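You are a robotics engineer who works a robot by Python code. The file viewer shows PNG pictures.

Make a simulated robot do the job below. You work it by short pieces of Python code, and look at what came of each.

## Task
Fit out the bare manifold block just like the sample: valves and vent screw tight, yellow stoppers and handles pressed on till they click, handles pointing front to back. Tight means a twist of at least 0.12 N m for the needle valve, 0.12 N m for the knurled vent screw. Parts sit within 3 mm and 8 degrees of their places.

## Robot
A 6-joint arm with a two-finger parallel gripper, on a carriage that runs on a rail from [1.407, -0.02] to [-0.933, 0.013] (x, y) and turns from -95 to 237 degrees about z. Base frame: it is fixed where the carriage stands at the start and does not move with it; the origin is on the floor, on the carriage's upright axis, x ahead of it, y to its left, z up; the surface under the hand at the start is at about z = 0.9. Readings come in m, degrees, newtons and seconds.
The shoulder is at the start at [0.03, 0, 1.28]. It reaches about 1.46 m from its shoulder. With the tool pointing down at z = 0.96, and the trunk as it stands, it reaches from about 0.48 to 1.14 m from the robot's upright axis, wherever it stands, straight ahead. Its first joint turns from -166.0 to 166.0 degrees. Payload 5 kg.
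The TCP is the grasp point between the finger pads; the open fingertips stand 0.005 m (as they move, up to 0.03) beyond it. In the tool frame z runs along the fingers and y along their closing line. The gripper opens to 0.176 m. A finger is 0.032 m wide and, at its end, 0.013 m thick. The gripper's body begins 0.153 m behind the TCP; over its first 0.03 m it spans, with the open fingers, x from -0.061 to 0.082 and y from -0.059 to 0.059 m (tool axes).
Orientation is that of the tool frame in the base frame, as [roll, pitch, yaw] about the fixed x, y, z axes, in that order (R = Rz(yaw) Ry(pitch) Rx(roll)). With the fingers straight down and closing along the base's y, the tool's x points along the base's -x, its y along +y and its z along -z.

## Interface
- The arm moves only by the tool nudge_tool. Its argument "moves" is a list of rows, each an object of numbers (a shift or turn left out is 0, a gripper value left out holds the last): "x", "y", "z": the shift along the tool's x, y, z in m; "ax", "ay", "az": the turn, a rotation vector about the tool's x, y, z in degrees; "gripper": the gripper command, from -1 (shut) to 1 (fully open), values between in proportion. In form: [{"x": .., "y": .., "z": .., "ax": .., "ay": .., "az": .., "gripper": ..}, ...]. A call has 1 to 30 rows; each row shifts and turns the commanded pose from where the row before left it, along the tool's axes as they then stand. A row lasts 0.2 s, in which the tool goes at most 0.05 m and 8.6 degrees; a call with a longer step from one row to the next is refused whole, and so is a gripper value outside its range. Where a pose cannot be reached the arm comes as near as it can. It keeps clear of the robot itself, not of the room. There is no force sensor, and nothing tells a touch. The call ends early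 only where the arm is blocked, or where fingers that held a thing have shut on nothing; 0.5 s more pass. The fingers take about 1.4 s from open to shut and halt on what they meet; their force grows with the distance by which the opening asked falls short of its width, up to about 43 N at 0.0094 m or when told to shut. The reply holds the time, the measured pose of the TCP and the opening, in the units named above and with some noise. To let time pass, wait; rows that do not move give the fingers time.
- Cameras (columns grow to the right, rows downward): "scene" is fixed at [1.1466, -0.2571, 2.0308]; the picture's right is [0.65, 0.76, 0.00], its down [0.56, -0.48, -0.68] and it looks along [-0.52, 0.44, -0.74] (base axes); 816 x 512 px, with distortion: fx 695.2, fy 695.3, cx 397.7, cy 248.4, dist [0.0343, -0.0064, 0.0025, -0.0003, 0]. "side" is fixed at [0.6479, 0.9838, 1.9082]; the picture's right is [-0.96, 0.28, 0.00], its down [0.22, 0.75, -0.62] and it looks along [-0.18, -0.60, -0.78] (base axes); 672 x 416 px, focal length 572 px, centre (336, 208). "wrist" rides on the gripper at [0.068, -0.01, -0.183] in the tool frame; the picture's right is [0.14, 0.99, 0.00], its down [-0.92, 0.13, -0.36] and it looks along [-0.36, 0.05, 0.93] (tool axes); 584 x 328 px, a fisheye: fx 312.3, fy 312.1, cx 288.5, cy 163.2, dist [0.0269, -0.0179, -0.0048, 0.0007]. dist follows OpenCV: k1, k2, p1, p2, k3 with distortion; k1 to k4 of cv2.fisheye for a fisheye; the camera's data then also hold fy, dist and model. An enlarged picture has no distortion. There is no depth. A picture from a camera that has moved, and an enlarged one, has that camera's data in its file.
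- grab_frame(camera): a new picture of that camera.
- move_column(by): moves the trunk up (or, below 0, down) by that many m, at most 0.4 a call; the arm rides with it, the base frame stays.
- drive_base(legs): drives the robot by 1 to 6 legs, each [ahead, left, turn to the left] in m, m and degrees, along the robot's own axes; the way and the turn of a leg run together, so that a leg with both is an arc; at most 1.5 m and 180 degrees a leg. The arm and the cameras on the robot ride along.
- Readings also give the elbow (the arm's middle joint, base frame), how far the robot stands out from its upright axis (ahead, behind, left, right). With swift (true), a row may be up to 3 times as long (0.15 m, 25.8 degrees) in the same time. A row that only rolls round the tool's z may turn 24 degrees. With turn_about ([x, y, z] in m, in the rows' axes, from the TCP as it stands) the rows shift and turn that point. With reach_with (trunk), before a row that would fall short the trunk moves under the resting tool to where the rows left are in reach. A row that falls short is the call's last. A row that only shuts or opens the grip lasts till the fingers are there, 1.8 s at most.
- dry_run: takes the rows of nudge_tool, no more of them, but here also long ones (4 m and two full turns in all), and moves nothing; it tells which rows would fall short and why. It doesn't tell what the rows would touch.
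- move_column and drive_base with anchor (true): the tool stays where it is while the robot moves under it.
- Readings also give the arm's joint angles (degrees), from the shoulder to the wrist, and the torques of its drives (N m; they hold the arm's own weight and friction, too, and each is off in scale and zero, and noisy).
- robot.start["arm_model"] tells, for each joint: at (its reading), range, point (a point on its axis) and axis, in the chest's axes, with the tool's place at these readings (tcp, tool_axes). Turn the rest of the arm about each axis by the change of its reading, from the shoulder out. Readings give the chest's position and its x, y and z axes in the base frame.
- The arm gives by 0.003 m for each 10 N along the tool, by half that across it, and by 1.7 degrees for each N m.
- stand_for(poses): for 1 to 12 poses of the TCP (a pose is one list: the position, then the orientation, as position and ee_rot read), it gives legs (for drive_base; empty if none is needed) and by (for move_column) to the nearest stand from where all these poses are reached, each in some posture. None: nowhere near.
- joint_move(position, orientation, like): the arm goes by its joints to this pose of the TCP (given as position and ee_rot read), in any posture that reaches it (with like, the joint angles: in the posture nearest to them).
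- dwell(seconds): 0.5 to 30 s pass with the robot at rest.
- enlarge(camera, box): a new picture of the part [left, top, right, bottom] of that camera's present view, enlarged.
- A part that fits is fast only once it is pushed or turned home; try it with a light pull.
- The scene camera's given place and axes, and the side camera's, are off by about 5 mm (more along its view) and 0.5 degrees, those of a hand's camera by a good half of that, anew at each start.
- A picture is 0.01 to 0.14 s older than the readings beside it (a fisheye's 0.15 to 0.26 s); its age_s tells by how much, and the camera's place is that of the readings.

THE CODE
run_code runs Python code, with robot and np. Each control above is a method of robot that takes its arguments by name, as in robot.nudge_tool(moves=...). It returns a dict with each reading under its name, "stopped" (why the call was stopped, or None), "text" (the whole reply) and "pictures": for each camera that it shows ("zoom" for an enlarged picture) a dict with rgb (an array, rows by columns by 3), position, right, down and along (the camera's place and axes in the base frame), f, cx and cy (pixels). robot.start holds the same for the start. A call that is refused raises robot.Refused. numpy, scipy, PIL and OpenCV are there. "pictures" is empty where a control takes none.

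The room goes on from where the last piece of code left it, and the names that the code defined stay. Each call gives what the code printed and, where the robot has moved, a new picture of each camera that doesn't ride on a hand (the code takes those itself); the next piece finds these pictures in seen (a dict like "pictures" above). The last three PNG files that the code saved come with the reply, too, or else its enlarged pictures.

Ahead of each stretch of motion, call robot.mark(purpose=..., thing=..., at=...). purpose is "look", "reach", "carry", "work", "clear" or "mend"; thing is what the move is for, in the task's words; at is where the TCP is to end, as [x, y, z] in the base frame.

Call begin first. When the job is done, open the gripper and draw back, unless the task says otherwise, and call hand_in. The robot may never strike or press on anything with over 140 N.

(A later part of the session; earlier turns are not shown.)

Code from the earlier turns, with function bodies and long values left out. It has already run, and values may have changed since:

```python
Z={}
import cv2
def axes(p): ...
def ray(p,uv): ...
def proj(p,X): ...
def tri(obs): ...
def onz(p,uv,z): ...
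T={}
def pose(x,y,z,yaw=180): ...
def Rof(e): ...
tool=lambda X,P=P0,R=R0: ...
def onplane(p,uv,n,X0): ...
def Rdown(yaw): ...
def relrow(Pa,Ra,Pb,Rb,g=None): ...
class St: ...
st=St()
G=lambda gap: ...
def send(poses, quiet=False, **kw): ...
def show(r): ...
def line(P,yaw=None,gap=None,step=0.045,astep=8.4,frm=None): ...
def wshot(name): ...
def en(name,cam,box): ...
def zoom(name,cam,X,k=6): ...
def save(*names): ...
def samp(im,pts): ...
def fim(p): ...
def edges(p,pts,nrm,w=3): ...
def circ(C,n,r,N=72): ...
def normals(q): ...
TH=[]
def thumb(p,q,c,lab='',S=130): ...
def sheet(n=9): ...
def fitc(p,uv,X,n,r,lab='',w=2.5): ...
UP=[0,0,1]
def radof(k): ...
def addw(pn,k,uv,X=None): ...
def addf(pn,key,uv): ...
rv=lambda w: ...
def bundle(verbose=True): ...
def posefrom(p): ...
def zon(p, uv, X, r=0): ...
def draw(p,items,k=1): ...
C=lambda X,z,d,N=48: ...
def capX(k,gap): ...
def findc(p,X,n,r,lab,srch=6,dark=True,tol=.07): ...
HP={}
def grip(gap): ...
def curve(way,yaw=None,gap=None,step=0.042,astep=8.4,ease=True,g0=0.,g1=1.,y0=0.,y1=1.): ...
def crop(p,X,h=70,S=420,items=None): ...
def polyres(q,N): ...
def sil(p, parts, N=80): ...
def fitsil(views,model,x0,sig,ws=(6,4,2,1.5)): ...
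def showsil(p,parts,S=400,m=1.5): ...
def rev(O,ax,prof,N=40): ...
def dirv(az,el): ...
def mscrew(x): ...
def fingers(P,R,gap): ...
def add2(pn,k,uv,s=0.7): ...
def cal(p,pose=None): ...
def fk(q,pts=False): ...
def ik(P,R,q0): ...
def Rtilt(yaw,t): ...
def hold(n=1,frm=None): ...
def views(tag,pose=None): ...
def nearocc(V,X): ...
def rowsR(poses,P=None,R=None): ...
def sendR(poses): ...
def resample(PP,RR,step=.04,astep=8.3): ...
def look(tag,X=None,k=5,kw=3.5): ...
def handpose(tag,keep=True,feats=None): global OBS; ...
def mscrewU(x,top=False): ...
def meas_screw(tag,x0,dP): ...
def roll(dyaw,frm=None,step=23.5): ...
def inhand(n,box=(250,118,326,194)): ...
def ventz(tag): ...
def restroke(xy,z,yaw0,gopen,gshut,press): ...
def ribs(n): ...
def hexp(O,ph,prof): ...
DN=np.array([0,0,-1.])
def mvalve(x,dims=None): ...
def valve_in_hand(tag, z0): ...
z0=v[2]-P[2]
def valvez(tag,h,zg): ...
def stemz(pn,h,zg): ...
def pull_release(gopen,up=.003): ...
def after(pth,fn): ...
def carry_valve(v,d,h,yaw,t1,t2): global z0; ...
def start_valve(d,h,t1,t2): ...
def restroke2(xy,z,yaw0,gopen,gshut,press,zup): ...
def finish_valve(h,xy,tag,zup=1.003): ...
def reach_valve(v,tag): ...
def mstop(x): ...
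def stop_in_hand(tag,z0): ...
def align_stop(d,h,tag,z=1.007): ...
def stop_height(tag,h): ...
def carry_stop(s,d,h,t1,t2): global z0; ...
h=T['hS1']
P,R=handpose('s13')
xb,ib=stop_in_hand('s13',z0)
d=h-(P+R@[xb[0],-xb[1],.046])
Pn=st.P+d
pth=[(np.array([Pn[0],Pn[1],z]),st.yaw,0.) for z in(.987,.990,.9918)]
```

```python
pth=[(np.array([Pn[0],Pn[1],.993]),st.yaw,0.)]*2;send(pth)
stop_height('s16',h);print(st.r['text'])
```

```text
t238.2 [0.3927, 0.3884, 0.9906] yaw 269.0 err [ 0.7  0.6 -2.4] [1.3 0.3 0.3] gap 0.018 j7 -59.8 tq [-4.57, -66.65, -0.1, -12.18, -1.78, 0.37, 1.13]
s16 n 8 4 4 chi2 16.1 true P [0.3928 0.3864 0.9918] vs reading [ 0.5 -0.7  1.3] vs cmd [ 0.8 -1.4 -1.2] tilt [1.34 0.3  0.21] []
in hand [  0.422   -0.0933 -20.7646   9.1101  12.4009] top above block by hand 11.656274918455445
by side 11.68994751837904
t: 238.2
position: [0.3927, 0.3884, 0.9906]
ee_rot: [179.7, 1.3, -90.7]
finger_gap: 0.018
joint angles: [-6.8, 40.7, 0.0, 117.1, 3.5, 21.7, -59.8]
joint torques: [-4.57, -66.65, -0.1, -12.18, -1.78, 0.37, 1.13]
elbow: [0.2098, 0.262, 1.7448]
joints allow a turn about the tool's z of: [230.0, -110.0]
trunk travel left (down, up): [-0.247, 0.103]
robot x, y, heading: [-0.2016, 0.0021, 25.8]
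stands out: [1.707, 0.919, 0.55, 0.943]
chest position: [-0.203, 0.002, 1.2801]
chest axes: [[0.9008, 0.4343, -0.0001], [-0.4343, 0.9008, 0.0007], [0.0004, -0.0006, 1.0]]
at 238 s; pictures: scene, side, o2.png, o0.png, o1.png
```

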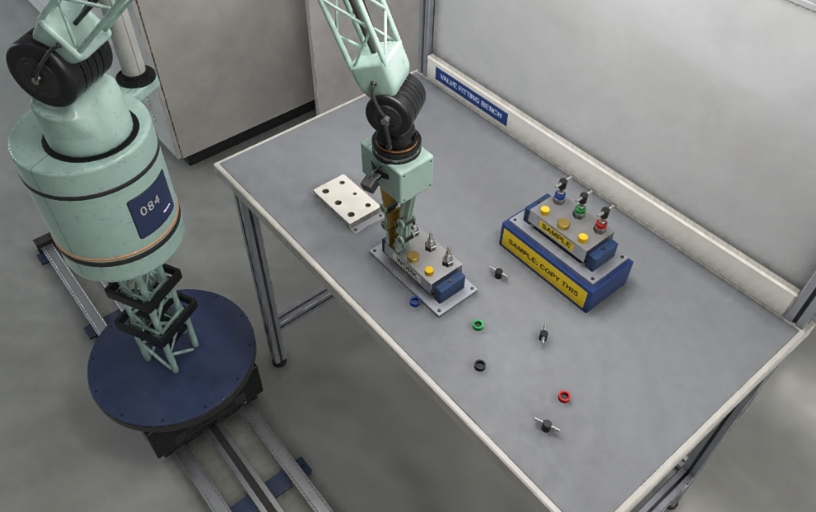

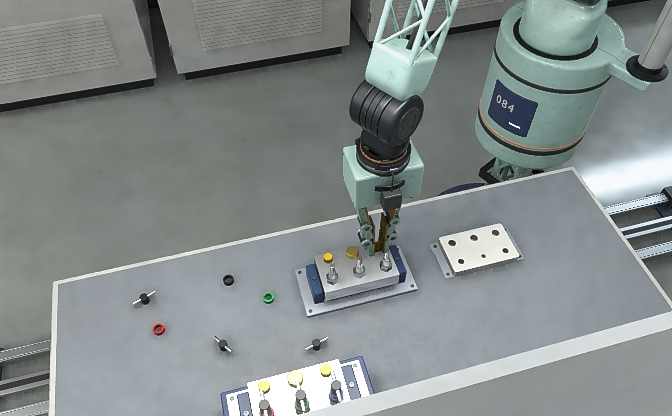

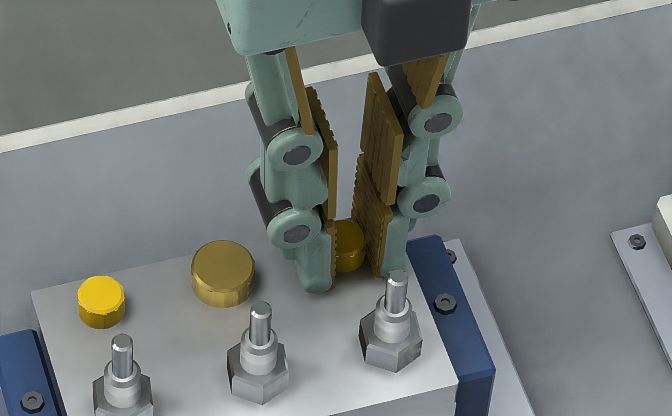

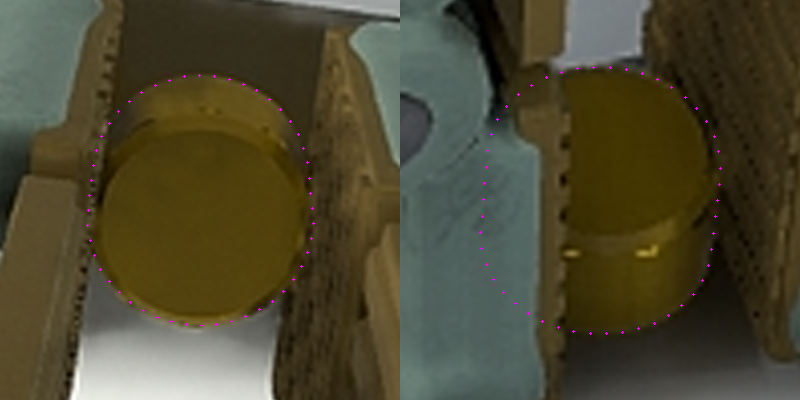

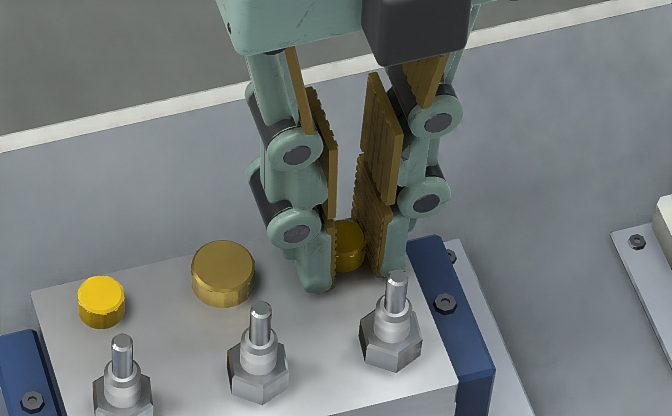

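```python
a=st.P.copy();a[2]=.9905;robot.mark(purpose='clear',thing='yellow stopper',at=[float(a[0]),float(a[1]),1.012])
pth=[(a,st.yaw,.028),(a,st.yaw,.028),(a,st.yaw,.028),(a+[0,0,.008],st.yaw,.028),(a+[0,-.004,.021],st.yaw,.028)];send(pth+hold(1,pth[-1]))
zoom('sc_b','scene',[.445,.40,.965],6);zoom('sd_b','side',[.445,.40,.965],6);ims=[]
for k in('hS1','hS2'):
    hh=T[k];V=[cal('sc_b'),cal('sd_b')];x=fitsil(V[1:],mstop,[hh[0],hh[1],hh[2]+.012,.0091,.0124],[.0002,.00005,.002,.00005,.00005],ws=(4,3,2,1.5));print(k,(x[:3]-hh)*1000);ims+=[showsil(p,mstop(x),300) for p in V]
save(np.hstack(ims),'sc_b','sd_b')
```

```text
t239.7 [0.3929, 0.3844, 1.0128] yaw 269.0 err [0.9 0.6 1.3] [-0.2 -0.1  0.1] gap 0.0276 j7 -55.4 tq [0.09, -61.55, 0.97, -11.49, -0.06, 0.41, 0.19]
hS1 [-0.0484  0.0018 11.5746]
hS2 [ 0.0256 -0.0001 11.6987]
at 240 s; pictures: scene, side, o0.png, o1.png, o2.png
```

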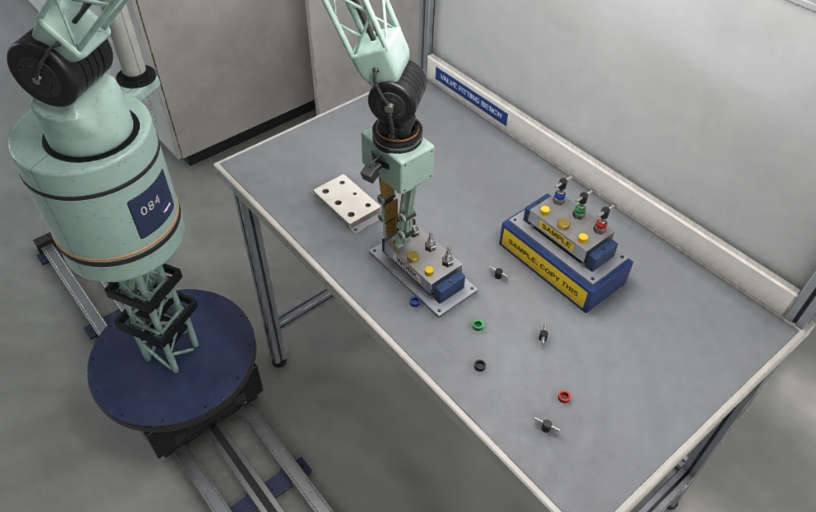

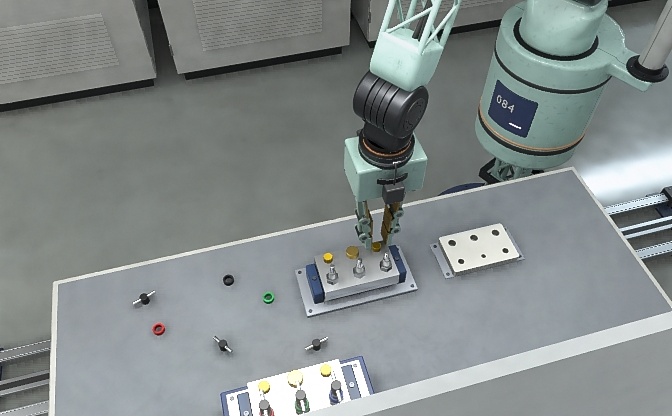

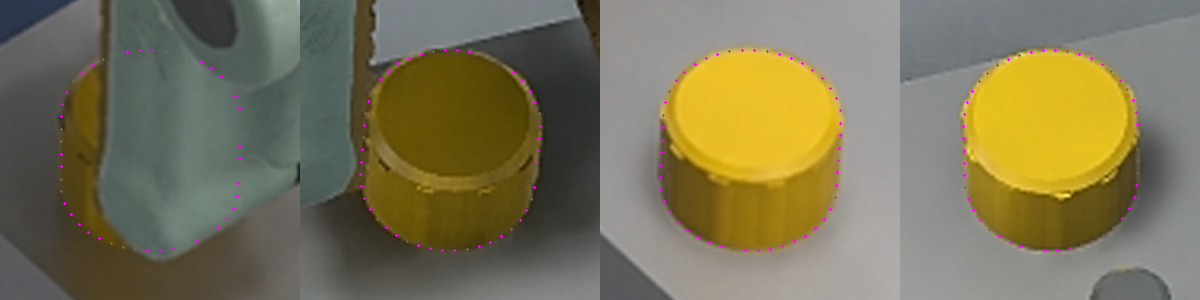

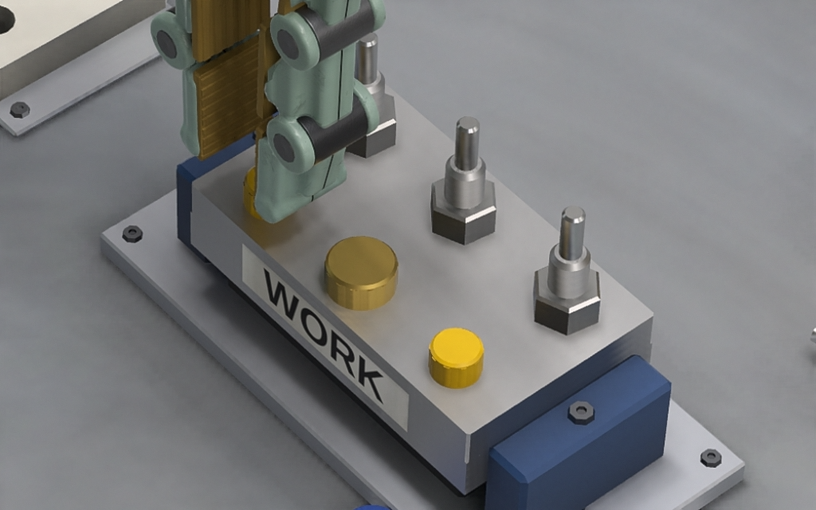

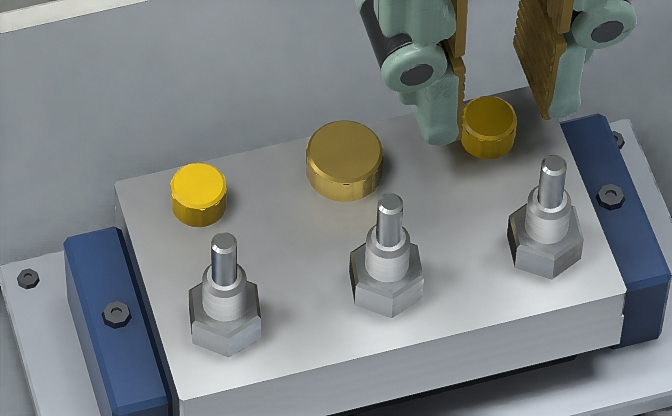

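```python
look('s17',kw=2.4);P,R=handpose('s17');TH.clear()
h=T['hS1'];X=h+[0,0,.007]
row1=np.hstack([crop(cal(n),X,.0135*Z[n]['f']/1.15,300,[C(h,h[2]+.0116,.0162,16)]) for n in('sd_s11','sd_s14','sd_s16','sd_s17')])
def topview(p,X,half=.013,S=300):
    g=np.linspace(-half,half,S);xx,yy=np.meshgrid(g,-g);W=np.c_[X[0]+xx.ravel(),X[1]+yy.ravel(),np.full(S*S,X[2])];q=proj(p,W).reshape(S,S,2).astype(np.float32)
    return cv2.remap(p['rgb'],q[...,0],q[...,1],cv2.INTER_CUBIC)
row2=np.hstack([np.clip(topview(cal('w_'+t,HP[t]),h+[0,0,.0106])*1.7,0,255).astype(np.uint8) for t in('s11','s14','s16','s17')])
def mring(x): 
    r,hh=x[3],x[4];return [rev(x[:3],DN,[(0,r-.0007),(.0007,r),(hh-.0007,r),(hh,r-.0007)])]
RP={};ims=[]
for k,X in [('blue',[.501,.3435,.9063]),('green',T['green']),('red',T['red'])]:
    zoom('sc_'+k,'scene',X,7);V=[cal('sc_'+k)]
    if k=='blue': V+=[cal('w_blue',HP['s4'])]
    else: zoom('sd_'+k,'side',X,7);V+=[cal('sd_'+k)]
    if k=='blue': X=tri([(cal('sc_work'),(347,396)),(cal('w_s4',HP['s4']),(291.5,171))])[0];print(X)
    x=fitsil(V,mring,list(X)+[.011,.009],[.001,.001,.001,.001,.001],ws=(6,4,2,1.5));RP[k]=x;print(k,x*1000);ims+=[showsil(p,mring(x),200) for p in V]
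p=cal('w_blue',HP['s4']);print('inner',fitc(p,proj(p,RP['blue'][:3]),RP['blue'][:3],UP,.008,'',w=4));TH.clear()
save(np.vstack([row1,row2,np.hstack(ims)]),'w_blue')
```

```text
s17 n 9 4 4 chi2 9.0 true P [0.3925 0.3834 1.0123] vs reading [ 0.5 -1.  -0.3] vs cmd [ 0.6 -0.4  0.8] tilt [-0.16 -0.1   0.12] [('w_s17', 'fV1', array([1.2, 0.5]))]
[0.4968 0.3454 0.9064]
blue [496.8437 345.466  908.2963  10.4076  11.7185]
green [622.6017 402.6802 907.5717  10.9773  10.3156]
red [839.6258 409.823  907.5685  10.9568  10.3233]
inner (array([306.3576, 358.6377]), np.float64(0.008046441556009863))
at 240 s; pictures: o2.png, o0.png, o1.png
```

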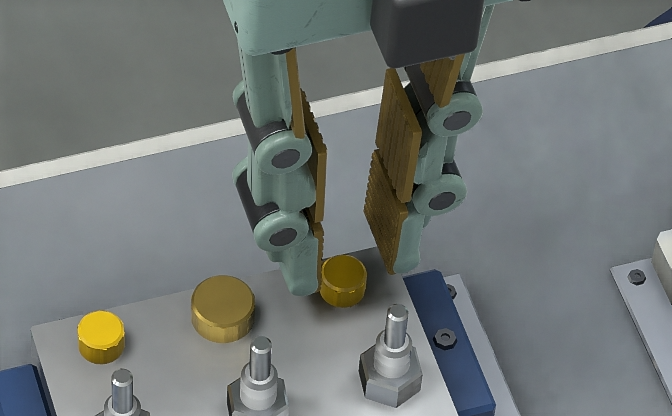

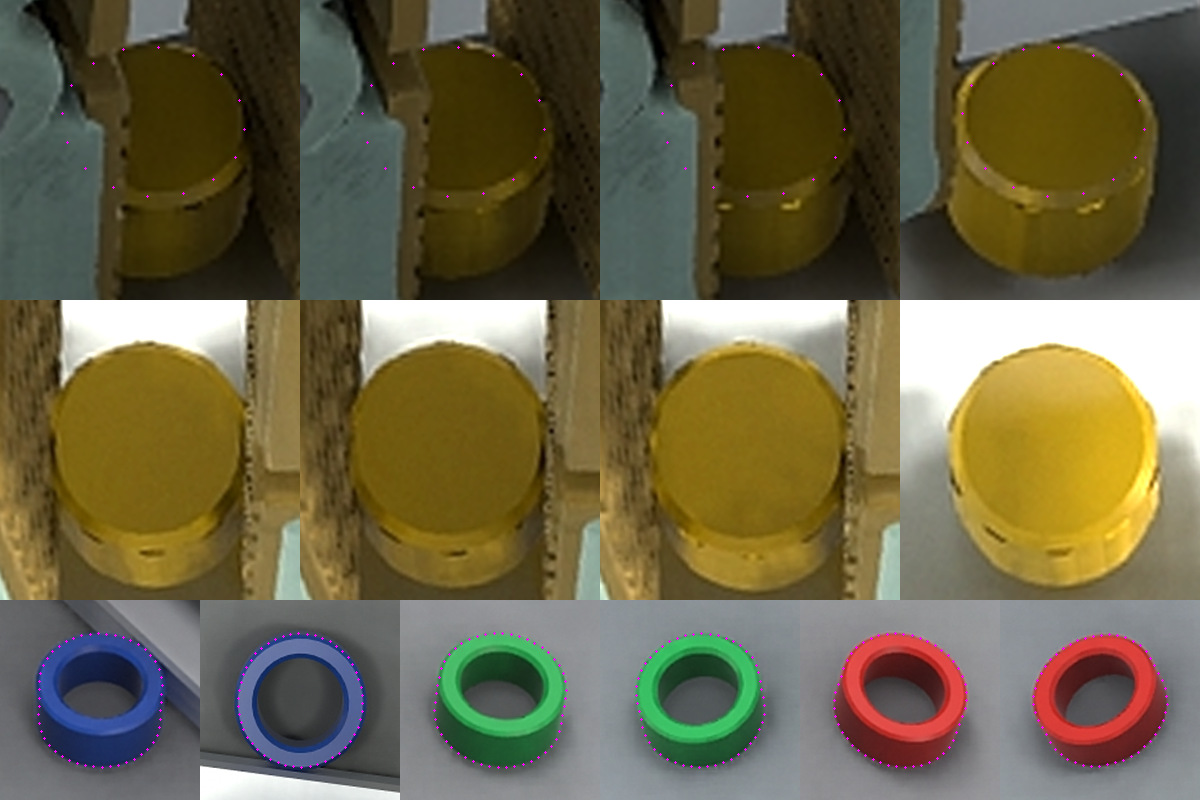

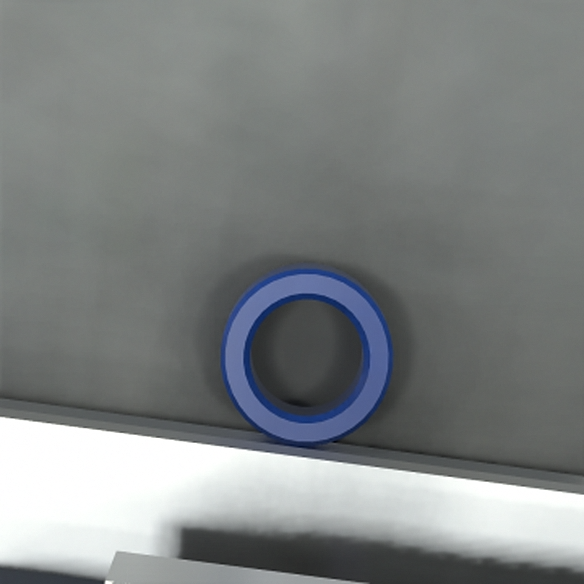

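```python
def ring_in_hand(tag,z0,x0=0.):
    p=cal('w_'+tag,(np.zeros(3),Rdown(0)))
    x=fitsil([p],mring,[x0,0,z0,.01097,.0103],[.0015,.001,.00005,.0001,.00005],ws=(6,4,2,1.5));return x,showsil(p,mring(x),400,1.6)
s=RP['blue'][:3].copy();s[2]=.9075;g=s+[0,-.0065,0]
robot.mark(purpose='reach',thing='blue ring',at=[float(g[0]),float(g[1]),0.9295])
pth=curve([[.43,.355,1.016],[.48,.339,1.0],[g[0],g[1],.965],[g[0],g[1],.9295]],gap=.034,g1=.3)
send(pth+hold(2,pth[-1]))
look('r1',kw=2.4);P,R=handpose('r1',feats={});TH.clear();z0=s[2]-P[2];x,im=ring_in_hand('r1',z0,-.0065);print(x*1000,'expected',(s-P)@R*1000);save(im,'w_r1','sc_r1')
```

```text
t241.4 [0.4959, 0.3405, 0.9296] yaw 269.0 err [-0.9  1.5  0.1] [-0.1 -0.1  0.1] gap 0.0335 j7 -63.5 tq [0.23, -67.75, 0.01, -11.75, 0.12, -0.15, -0.13]
r1 n 7 4 3 chi2 1.9 true P [0.4957 0.3396 0.9291] vs reading [ 0.  -0.2  0.3] vs cmd [-1.2  0.6 -0.4] tilt [-0.01 -0.05  0.12] []
[ -6.4276  -0.0056 -21.5655  10.887   10.2972] expected [-5.9175 -1.054  21.5645]
at 241 s; pictures: scene, side, o0.png, o1.png, o2.png
```

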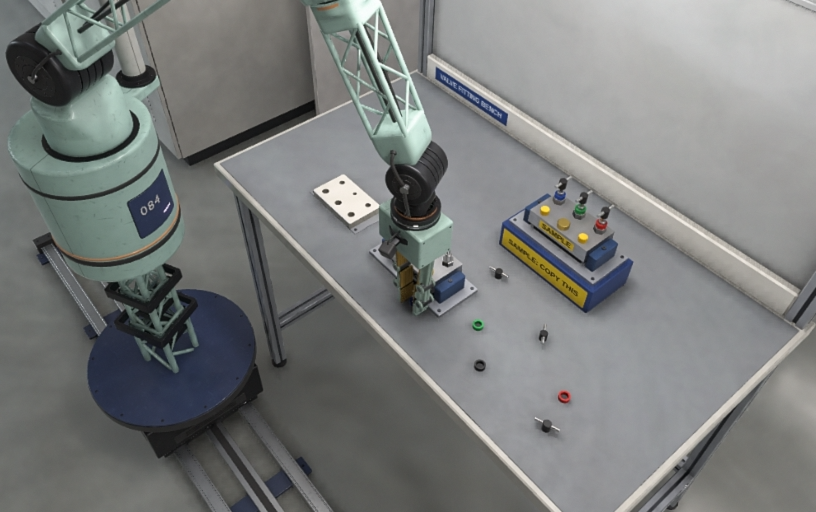

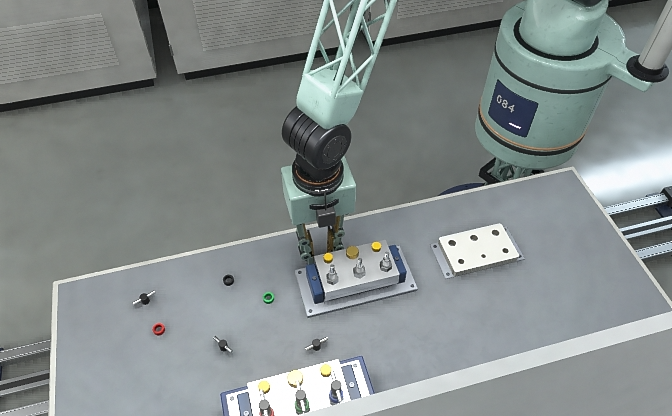

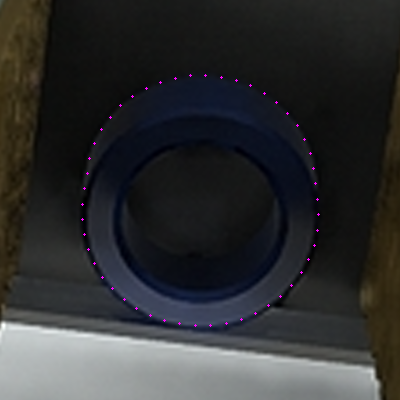

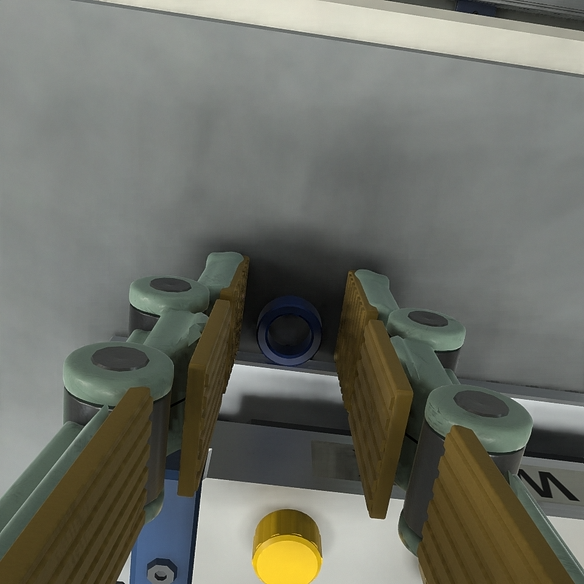

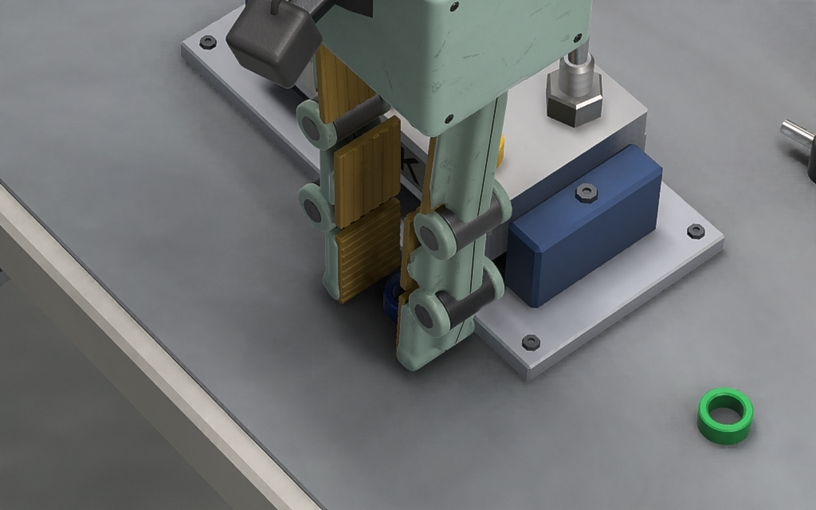

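```python
def ring_hover(h,tag,x0):
    look(tag,kw=2.4);P,R=handpose(tag);TH.clear();xb,ib=ring_in_hand(tag,z0,x0);print(xb*1000)
    d=h-(P+R@[xb[0],-xb[1],.03]);d[2]=0;print('stem - ring',d*1000)
    save(np.hstack([ib,crop(cal('w_'+tag,(P,R)),h+[0,0,.05],60,400,[C(h,h[2]+.05,.006,16)])]),'sd_'+tag,'w_'+tag);return d
h=T['hV1'];send([(st.P.copy(),st.yaw,0.)]*2)
robot.mark(purpose='carry',thing='blue ring',at=[float(h[0]),float(h[1]-.0064),1.006]);a=st.P.copy()
pth=curve([[a[0],a[1]-.002,.96],[a[0]-.004,a[1],1.005],[.46,.362,1.045],[.405,.41,1.058],[h[0],h[1]-.0062,1.046]])
send(pth+hold(2,pth[-1]))
d=ring_hover(h,'r2',-.0064)
```

```text
t242.4 [0.4963, 0.3413, 0.9284] yaw 269.0 err [-0.5  2.3 -1.1] [-0.1 -0.2  0.1] gap 0.0214 j7 -63.4 tq [0.47, -68.75, -0.08, -11.58, -0.16, 0.11, 0.33]
t244.6 [0.3878, 0.4279, 1.0495] yaw 269.0 err [-1.6  0.5  3.5] [-0.  -0.2  0.1] gap 0.0214 j7 -53.0 tq [-0.41, -59.46, -1.33, -12.79, -0.31, 0.16, 0.21]
r2 n 9 4 4 chi2 10.6 true P [0.3883 0.4275 1.0483] vs reading [-0.2 -0.6 -1. ] vs cmd [-1.1  0.1  2.3] tilt [ 0.05 -0.09  0.09] [('w_r2', 'fV2', array([ 1.4, -0.4]))]
[ -6.0945  -0.0973 -21.5641  10.9837  10.3026]
stem - ring [ 1.0043 -0.0418  0.    ]
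at 245 s; pictures: scene, side, o0.png, o1.png, o2.png
```

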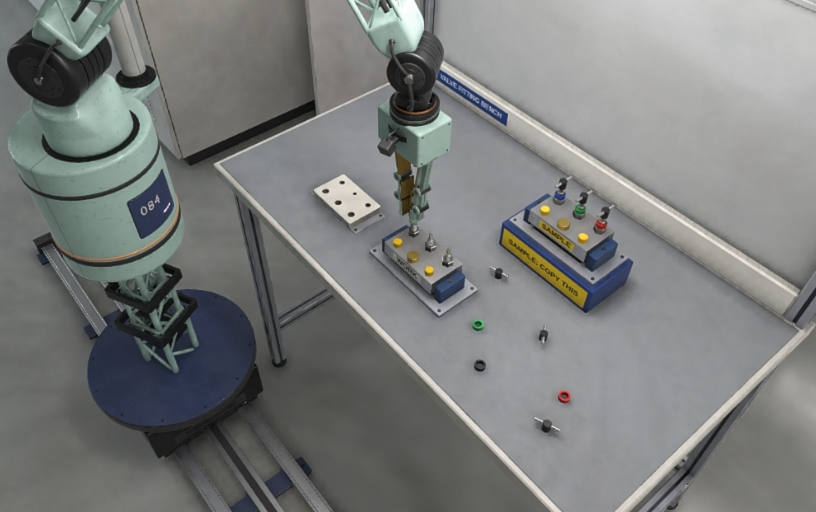

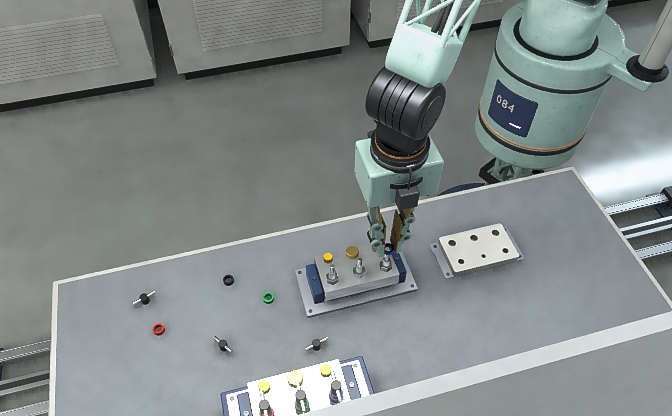

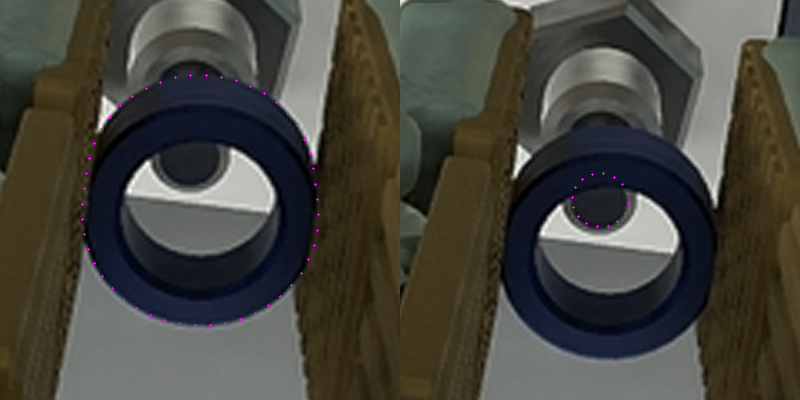

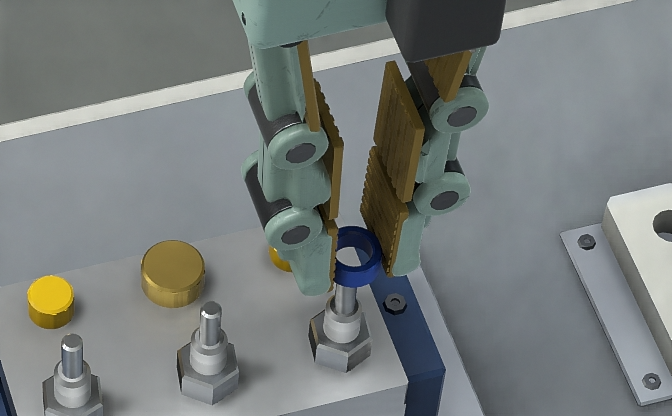

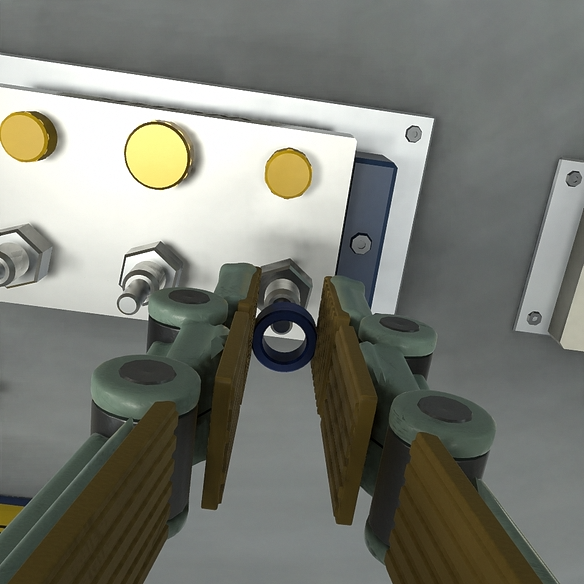

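```python
def ring_down(d,h,tag,x0,zoff):
    Pn=st.P+d;zt=h[2]+.0138+.0103-z0-zoff
    pth=[(np.array([Pn[0],Pn[1],zt+dz]),st.yaw,0.) for dz in(.037,.028,.020,.015,.010,.004,0)];send(pth+hold(1,pth[-1]))
    look(tag,kw=2.4);P,R=handpose(tag,feats={});TH.clear();xb,ib=ring_in_hand(tag,z0,x0);up=P[2]+z0-.0103-h[2]-.0138;print(xb*1000,'ring above hex',up*1000);save(ib,'sd_'+tag,'w_'+tag);return up
up=ring_down(d,h,'r3',-.0061,.002)
```

```text
t246.4 [0.3897, 0.4276, 1.005] yaw 269.0 err [-0.7  0.2  2. ] [-0.  -0.1  0.1] gap 0.0214 j7 -53.4 tq [2.78, -63.53, -0.55, -14.1, -0.74, -0.17, 0.08]
r3 n 8 4 4 chi2 5.1 true P [0.3896 0.4274 1.0049] vs reading [ 0.8 -0.3 -0.3] vs cmd [-0.7  0.   1.9] tilt [0.08 0.03 0.13] []
[ -6.1019  -0.0994 -21.5639  10.9856  10.3019] ring above hex -0.14986748846520376
at 246 s; pictures: scene, side, o0.png, o1.png, o2.png
```

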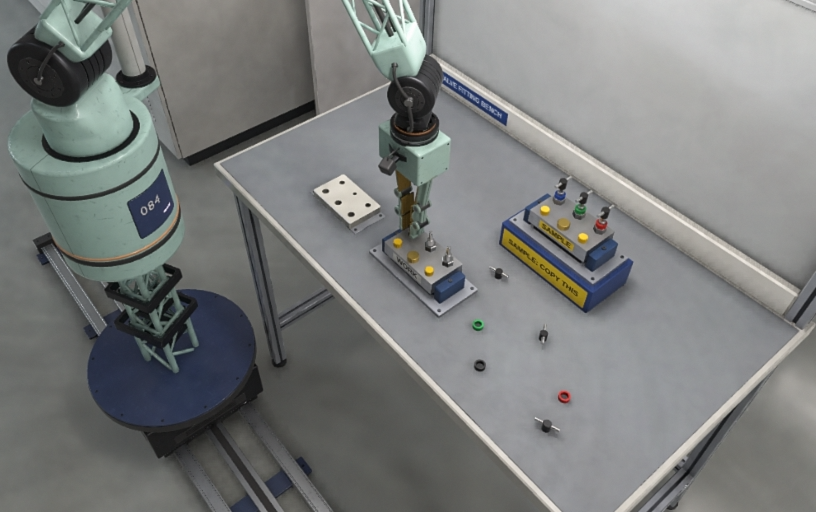

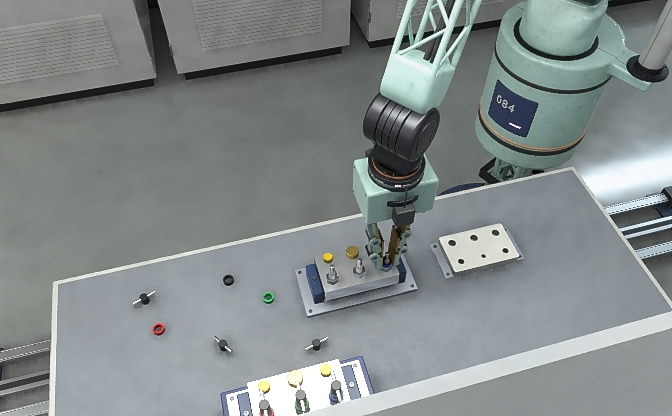

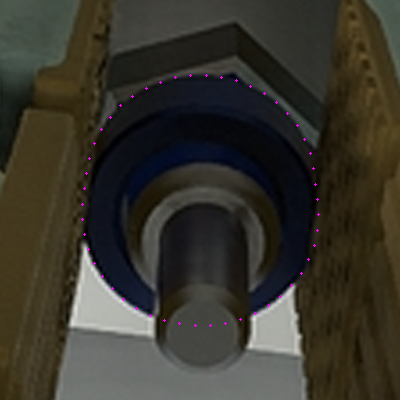

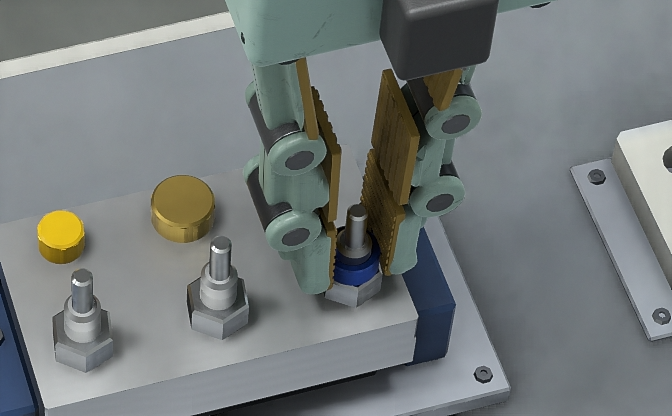

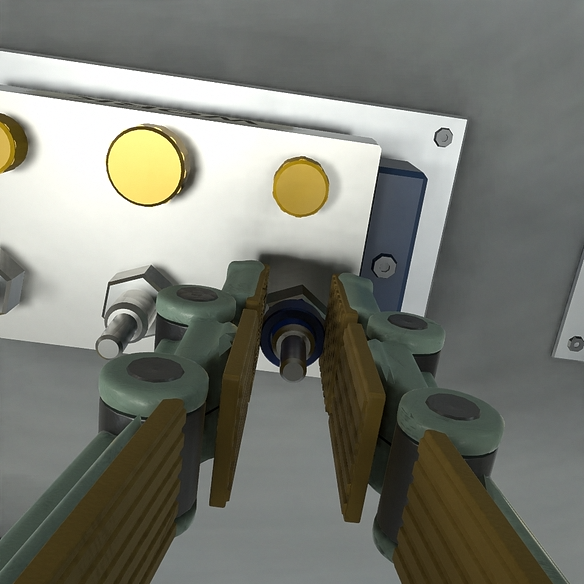

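```python
def fetch_ring(name,h,t1,t2,off=(0,0,0)):
    global z0
    s=RP[name][:3].copy();s[2]=.9075;g=s+off
    robot.mark(purpose='reach',thing=name+' ring',at=[float(s[0]),float(s[1]),0.9295]);a=st.P.copy()
    pth=after([(a,st.yaw,.032)],lambda:curve([[a[0],a[1]-.002,1.038],[a[0]+.025,a[1]-.012,1.055],[.55,.405,1.045],[g[0]-.012,g[1],.995],[g[0],g[1],.962],[g[0],g[1],.9298]]))
    send(pth+hold(2,pth[-1]))
    look(t1,kw=2.4);P,R=handpose(t1,feats={});TH.clear();z0=s[2]-P[2];x,im=ring_in_hand(t1,z0);print(x*1000,'expected',(s-P)@R*1000);save(im,'w_'+t1,'sc_'+t1)
    assert abs(x[0])<.004 and abs(x[1])<.003 and -.0245<z0<-.020
    send([(st.P.copy(),st.yaw,0.)]*2);assert st.r['finger_gap']>.019
    robot.mark(purpose='carry',thing=name+' ring',at=[float(h[0]),float(h[1]),1.006]);a=st.P.copy();e=h-R@[x[0],0,0]
    pth=curve([[a[0],a[1],.96],[a[0]-.015,a[1]+.003,1.0],[.55,.418,1.053],[e[0]+.02,e[1]-.003,1.058],[e[0]+.0008,e[1],1.045]])
    send(pth+hold(2,pth[-1]))
    return ring_hover(h,t2,x[0]),x[0]
h=T['hV2'];d,x0=fetch_ring('green',h,'r4','r5',off=(.0005,-.0005,0))
```

```text
t249.8 [0.6243, 0.4024, 0.9304] yaw 269.0 err [1.2 0.2 0.6] [0.2 0.2 0.2] gap 0.0316 j7 -63.7 tq [0.7, -78.83, -0.69, -15.11, -0.04, 0.15, 0.23]
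r4 n 8 4 4 chi2 8.8 true P [0.6245 0.4008 0.9308] vs reading [ 0.8 -1.2  0. ] vs cmd [ 1.4 -1.4  1. ] tilt [0.2  0.19 0.14] []
[  0.2527  -1.1167 -23.2661  10.9481  10.2998] expected [-1.7587  1.8001 23.2781]
t250.8 [0.6243, 0.4024, 0.9304] yaw 269.0 err [1.2 0.2 0.6] [0.2 0.1 0.2] gap 0.0219 j7 -63.7 tq [0.49, -78.05, -0.7, -14.94, -0.21, 0.37, 0.08]
t253.2 [0.4431, 0.4334, 1.0454] yaw 269.0 err [-1.1  0.4  0.4] [-0.  -0.1  0.3] gap 0.0219 j7 -55.1 tq [0.13, -65.0, -0.56, -14.16, -0.09, 0.15, 0.05]
r5 n 9 4 4 chi2 14.1 true P [0.4435 0.4329 1.046 ] vs reading [ 0.4 -0.9 -0.2] vs cmd [-0.7 -0.2  1. ] tilt [-0.02 -0.    0.19] [('w_r5', 'fV3', array([ 1.4, -0.6]))]
[ -2.0504  -0.0774 -23.2645  10.9947  10.3013]
stem - ring [-0.0759 -2.1426  0.    ]
at 253 s; pictures: scene, side, o0.png, o1.png, o2.png
```

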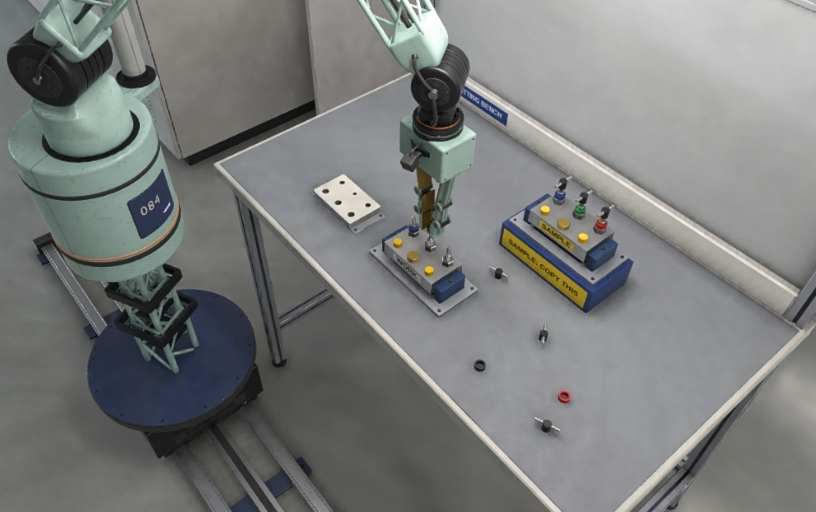

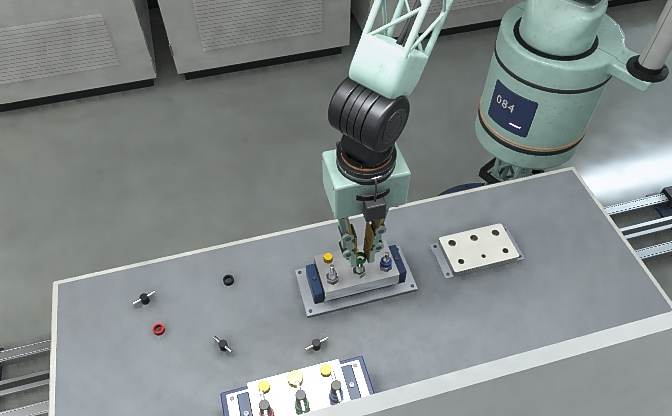

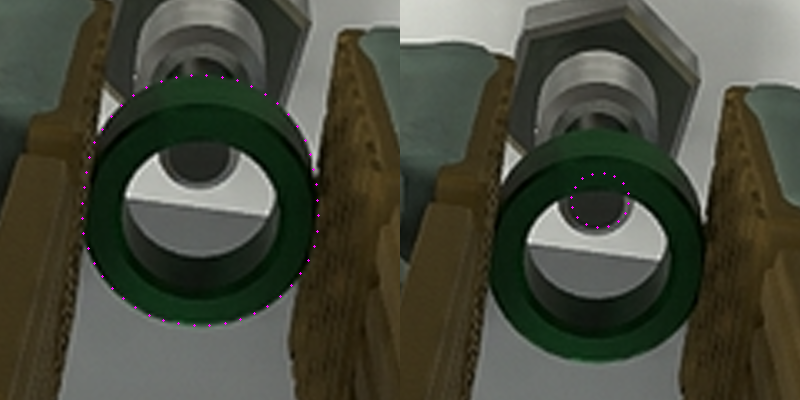

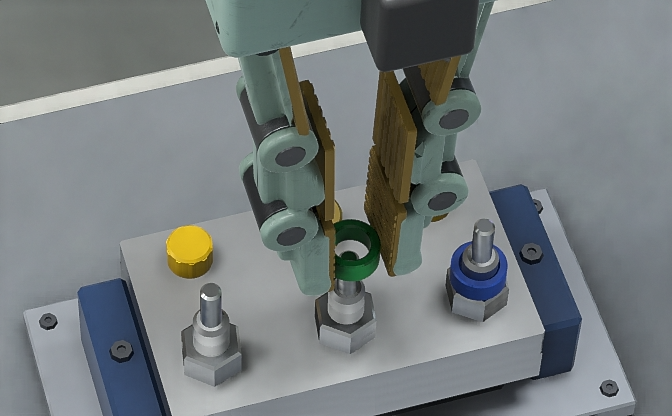

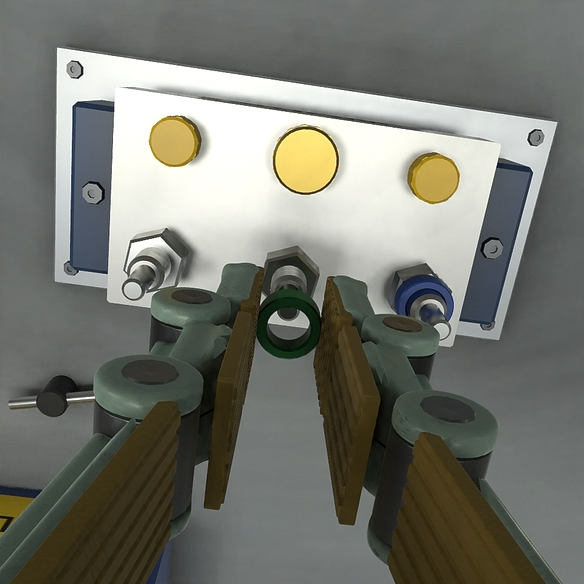

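```python
up=ring_down(d,h,'r6',-.002,.0012);assert abs(up)<.0012
def fetch_ring(name,h,t1,t2,off=(0,0,0)):
    global z0
    s=RP[name][:3].copy();s[2]=.9075;g=s+off
    robot.mark(purpose='reach',thing=name+' ring',at=[float(s[0]),float(s[1]),0.9295]);a=st.P.copy()
    pth=after([(a,st.yaw,.032)],lambda:curve([[a[0],a[1]-.002,1.038],[a[0]+.025,a[1]-.008,1.055],[.56,.412,1.052],[g[0]-.05,g[1],.99],[g[0],g[1],.958],[g[0],g[1],.9298]]))
    send(pth+hold(2,pth[-1]))
    look(t1,kw=2.4);P,R=handpose(t1,feats={});TH.clear();z0=s[2]-P[2];x=(s-P)@R;print('expected',x*1000)
    assert abs(x[0])<.004 and abs(x[1])<.003 and -.0245<z0<-.020
    send([(st.P.copy(),st.yaw,0.)]*2);assert st.r['finger_gap']>.019
    robot.mark(purpose='carry',thing=name+' ring',at=[float(h[0]),float(h[1]),1.006]);a=st.P.copy();e=h-R@[x[0],0,0]
    pth=curve([[a[0],a[1],.955],[a[0]-.04,a[1]+.003,.99],[.58,.425,1.052],[e[0]+.025,e[1]-.002,1.056],[e[0]+.0008,e[1],1.045]])
    send(pth+hold(2,pth[-1]))
    return ring_hover(h,t2,x[0]),x[0]
h=T['hV3'];d,x0=fetch_ring('red',h,'r7','r8',off=(-.0012,.001,0))
```

```text
t254.9 [0.443, 0.4326, 1.0068] yaw 269.0 err [-1.1  1.7  1.3] [-0.  -0.1  0.3] gap 0.0219 j7 -55.2 tq [0.29, -63.81, 0.1, -12.65, -0.1, -0.05, 0.3]
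r6 n 8 4 4 chi2 14.3 true P [0.4436 0.4307 1.0068] vs reading [ 1.  -1.   0.2] vs cmd [-0.5 -0.2  1.2] tilt [-0.01 -0.01  0.19] []
[ -2.0757  -0.0589 -23.2656  10.9794  10.3018] ring above hex 0.03586777662282353
t259.1 [0.8378, 0.4121, 0.9319] yaw 269.0 err [-0.6  1.3  2.1] [-0.  -0.1  0.3] gap 0.0317 j7 -67.8 tq [0.63, -94.2, 0.06, -20.12, -0.17, 0.29, 0.03]
r7 n 8 4 4 chi2 15.2 true P [0.8389 0.41   0.9322] vs reading [ 0.9 -1.3  0.4] vs cmd [ 0.4 -0.9  2.4] tilt [-0.  -0.   0.2] []
expected [ 0.1301 -0.7547 24.6909]
Traceback (most recent call last):
  File "code80", line 16, in <module>
    h=T['hV3'];d,x0=fetch_ring('red',h,'r7','r8',off=(-.0012,.001,0))
                    ~~~~~~~~~~^^^^^^^^^^^^^^^^^^^^^^^^^^^^^^^^^^^^^^^
  File "code80", line 10, in fetch_ring
    assert abs(x[0])<.004 and abs(x[1])<.003 and -.0245<z0<-.020
           ^^^^^^^^^^^^^^^^^^^^^^^^^^^^^^^^^^^^^^^^^^^^^^^^^^^^^
AssertionError
at 259 s; pictures: scene, side, o0.png, o1.png, o2.png
```

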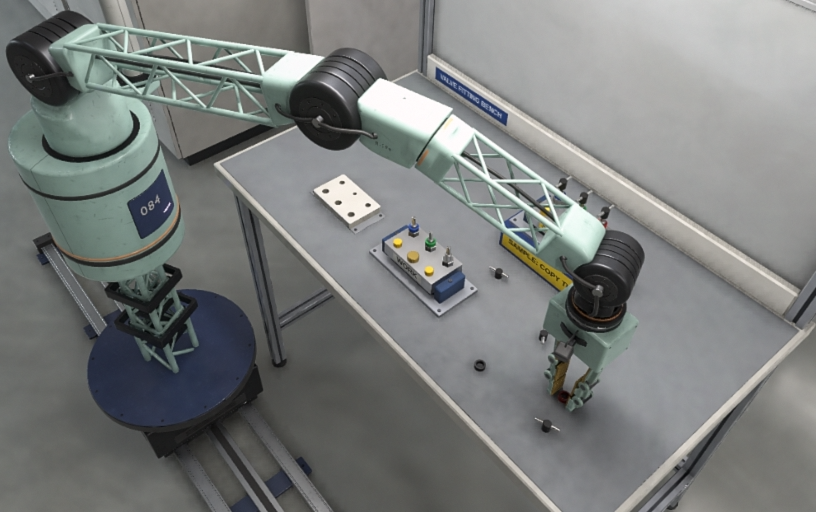

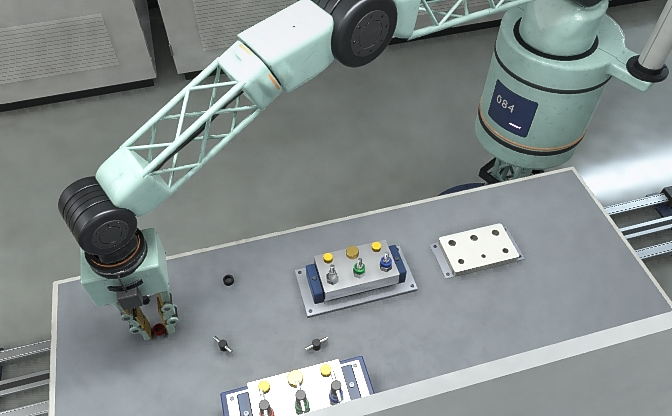

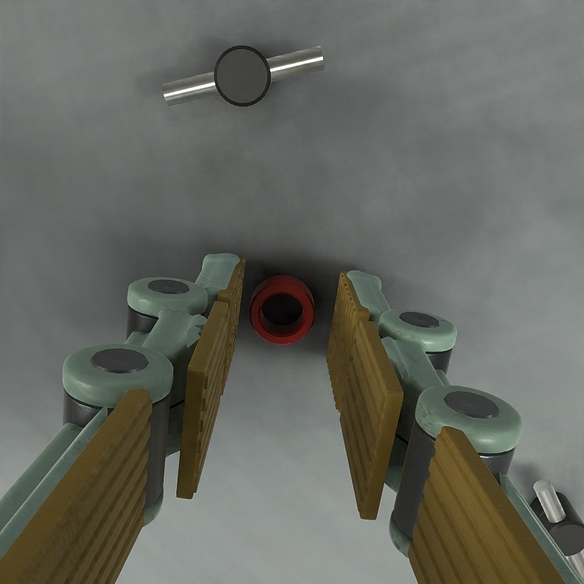

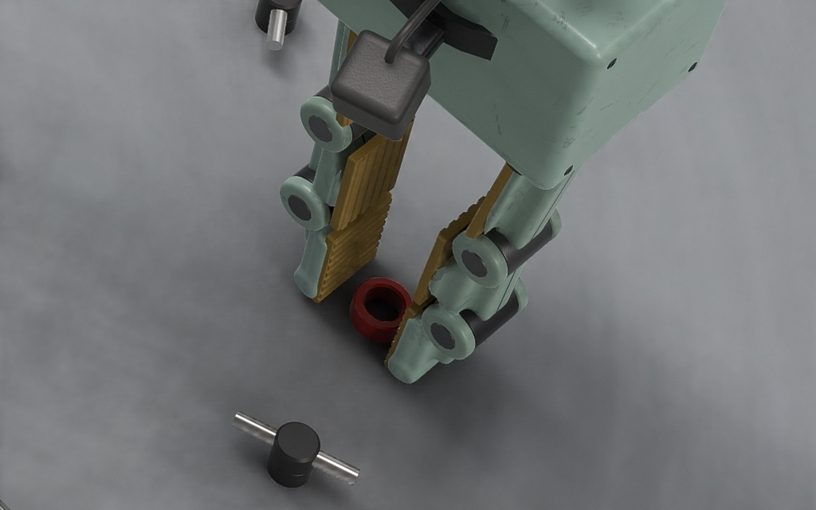

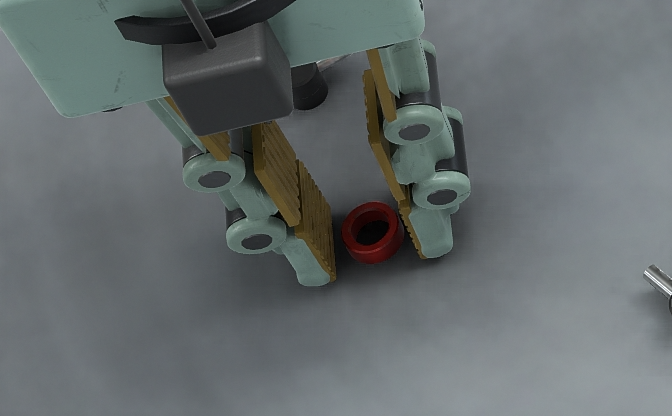

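```python
zoom('w_H3','wrist',T['H3'],5)
s=RP['red'][:3].copy();s[2]=.9075;Pg=st.P+[.0006,0,-.0024];send([(Pg,st.yaw,.032),(Pg,st.yaw,0.),(Pg,st.yaw,0.)]);assert st.r['finger_gap']>.019
look('r7b',kw=2.4);P,R=handpose('r7b',feats={});TH.clear();z0=s[2]-P[2];x=(s-P)@R;print('expected',x*1000)
robot.mark(purpose='carry',thing='red ring',at=[float(h[0]),float(h[1]),1.006]);a=st.P.copy();e=h-R@[x[0],0,0]
pth=curve([[a[0],a[1],.955],[a[0]-.04,a[1]+.003,.99],[.58,.425,1.052],[e[0]+.025,e[1]-.002,1.056],[e[0]+.0008,e[1],1.045]])
send(pth+hold(2,pth[-1]));x0=x[0];d=ring_hover(h,'r8',x0)
```

```text
t260.2 [0.839, 0.411, 0.9295] yaw 269.0 err [-0.   0.2  2.1] [ 0.1 -0.1  0.3] gap 0.0222 j7 -67.8 tq [0.63, -94.33, -0.8, -19.8, -0.16, 0.26, 0.12]
r7b n 8 4 4 chi2 20.4 true P [0.8387 0.41   0.9301] vs reading [ 0.5 -0.9  1.2] vs cmd [-0.3 -0.8  2.7] tilt [ 0.07 -0.05  0.17] []
expected [ 0.2122 -0.8687 22.5784]
t263.4 [0.4986, 0.4335, 1.0447] yaw 269.0 err [ 0.3  1.4 -0.3] [-0.  -0.1  0.3] gap 0.0222 j7 -57.4 tq [-0.83, -67.55, 0.35, -15.37, -0.01, 0.37, -0.05]
r8 n 9 4 4 chi2 16.6 true P [0.499  0.432  1.0452] vs reading [ 0.4 -0.9  0.4] vs cmd [ 0.8 -0.2  0.2] tilt [-0.03  0.03  0.2 ] [('w_r8', 'fV2', array([1.5, 0.2]))]
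[ -0.0097  -0.0174 -22.5776  10.9857  10.3021]
stem - ring [-1.5551 -0.0512  0.    ]
at 263 s; pictures: scene, side, o0.png, o1.png, o2.png
```

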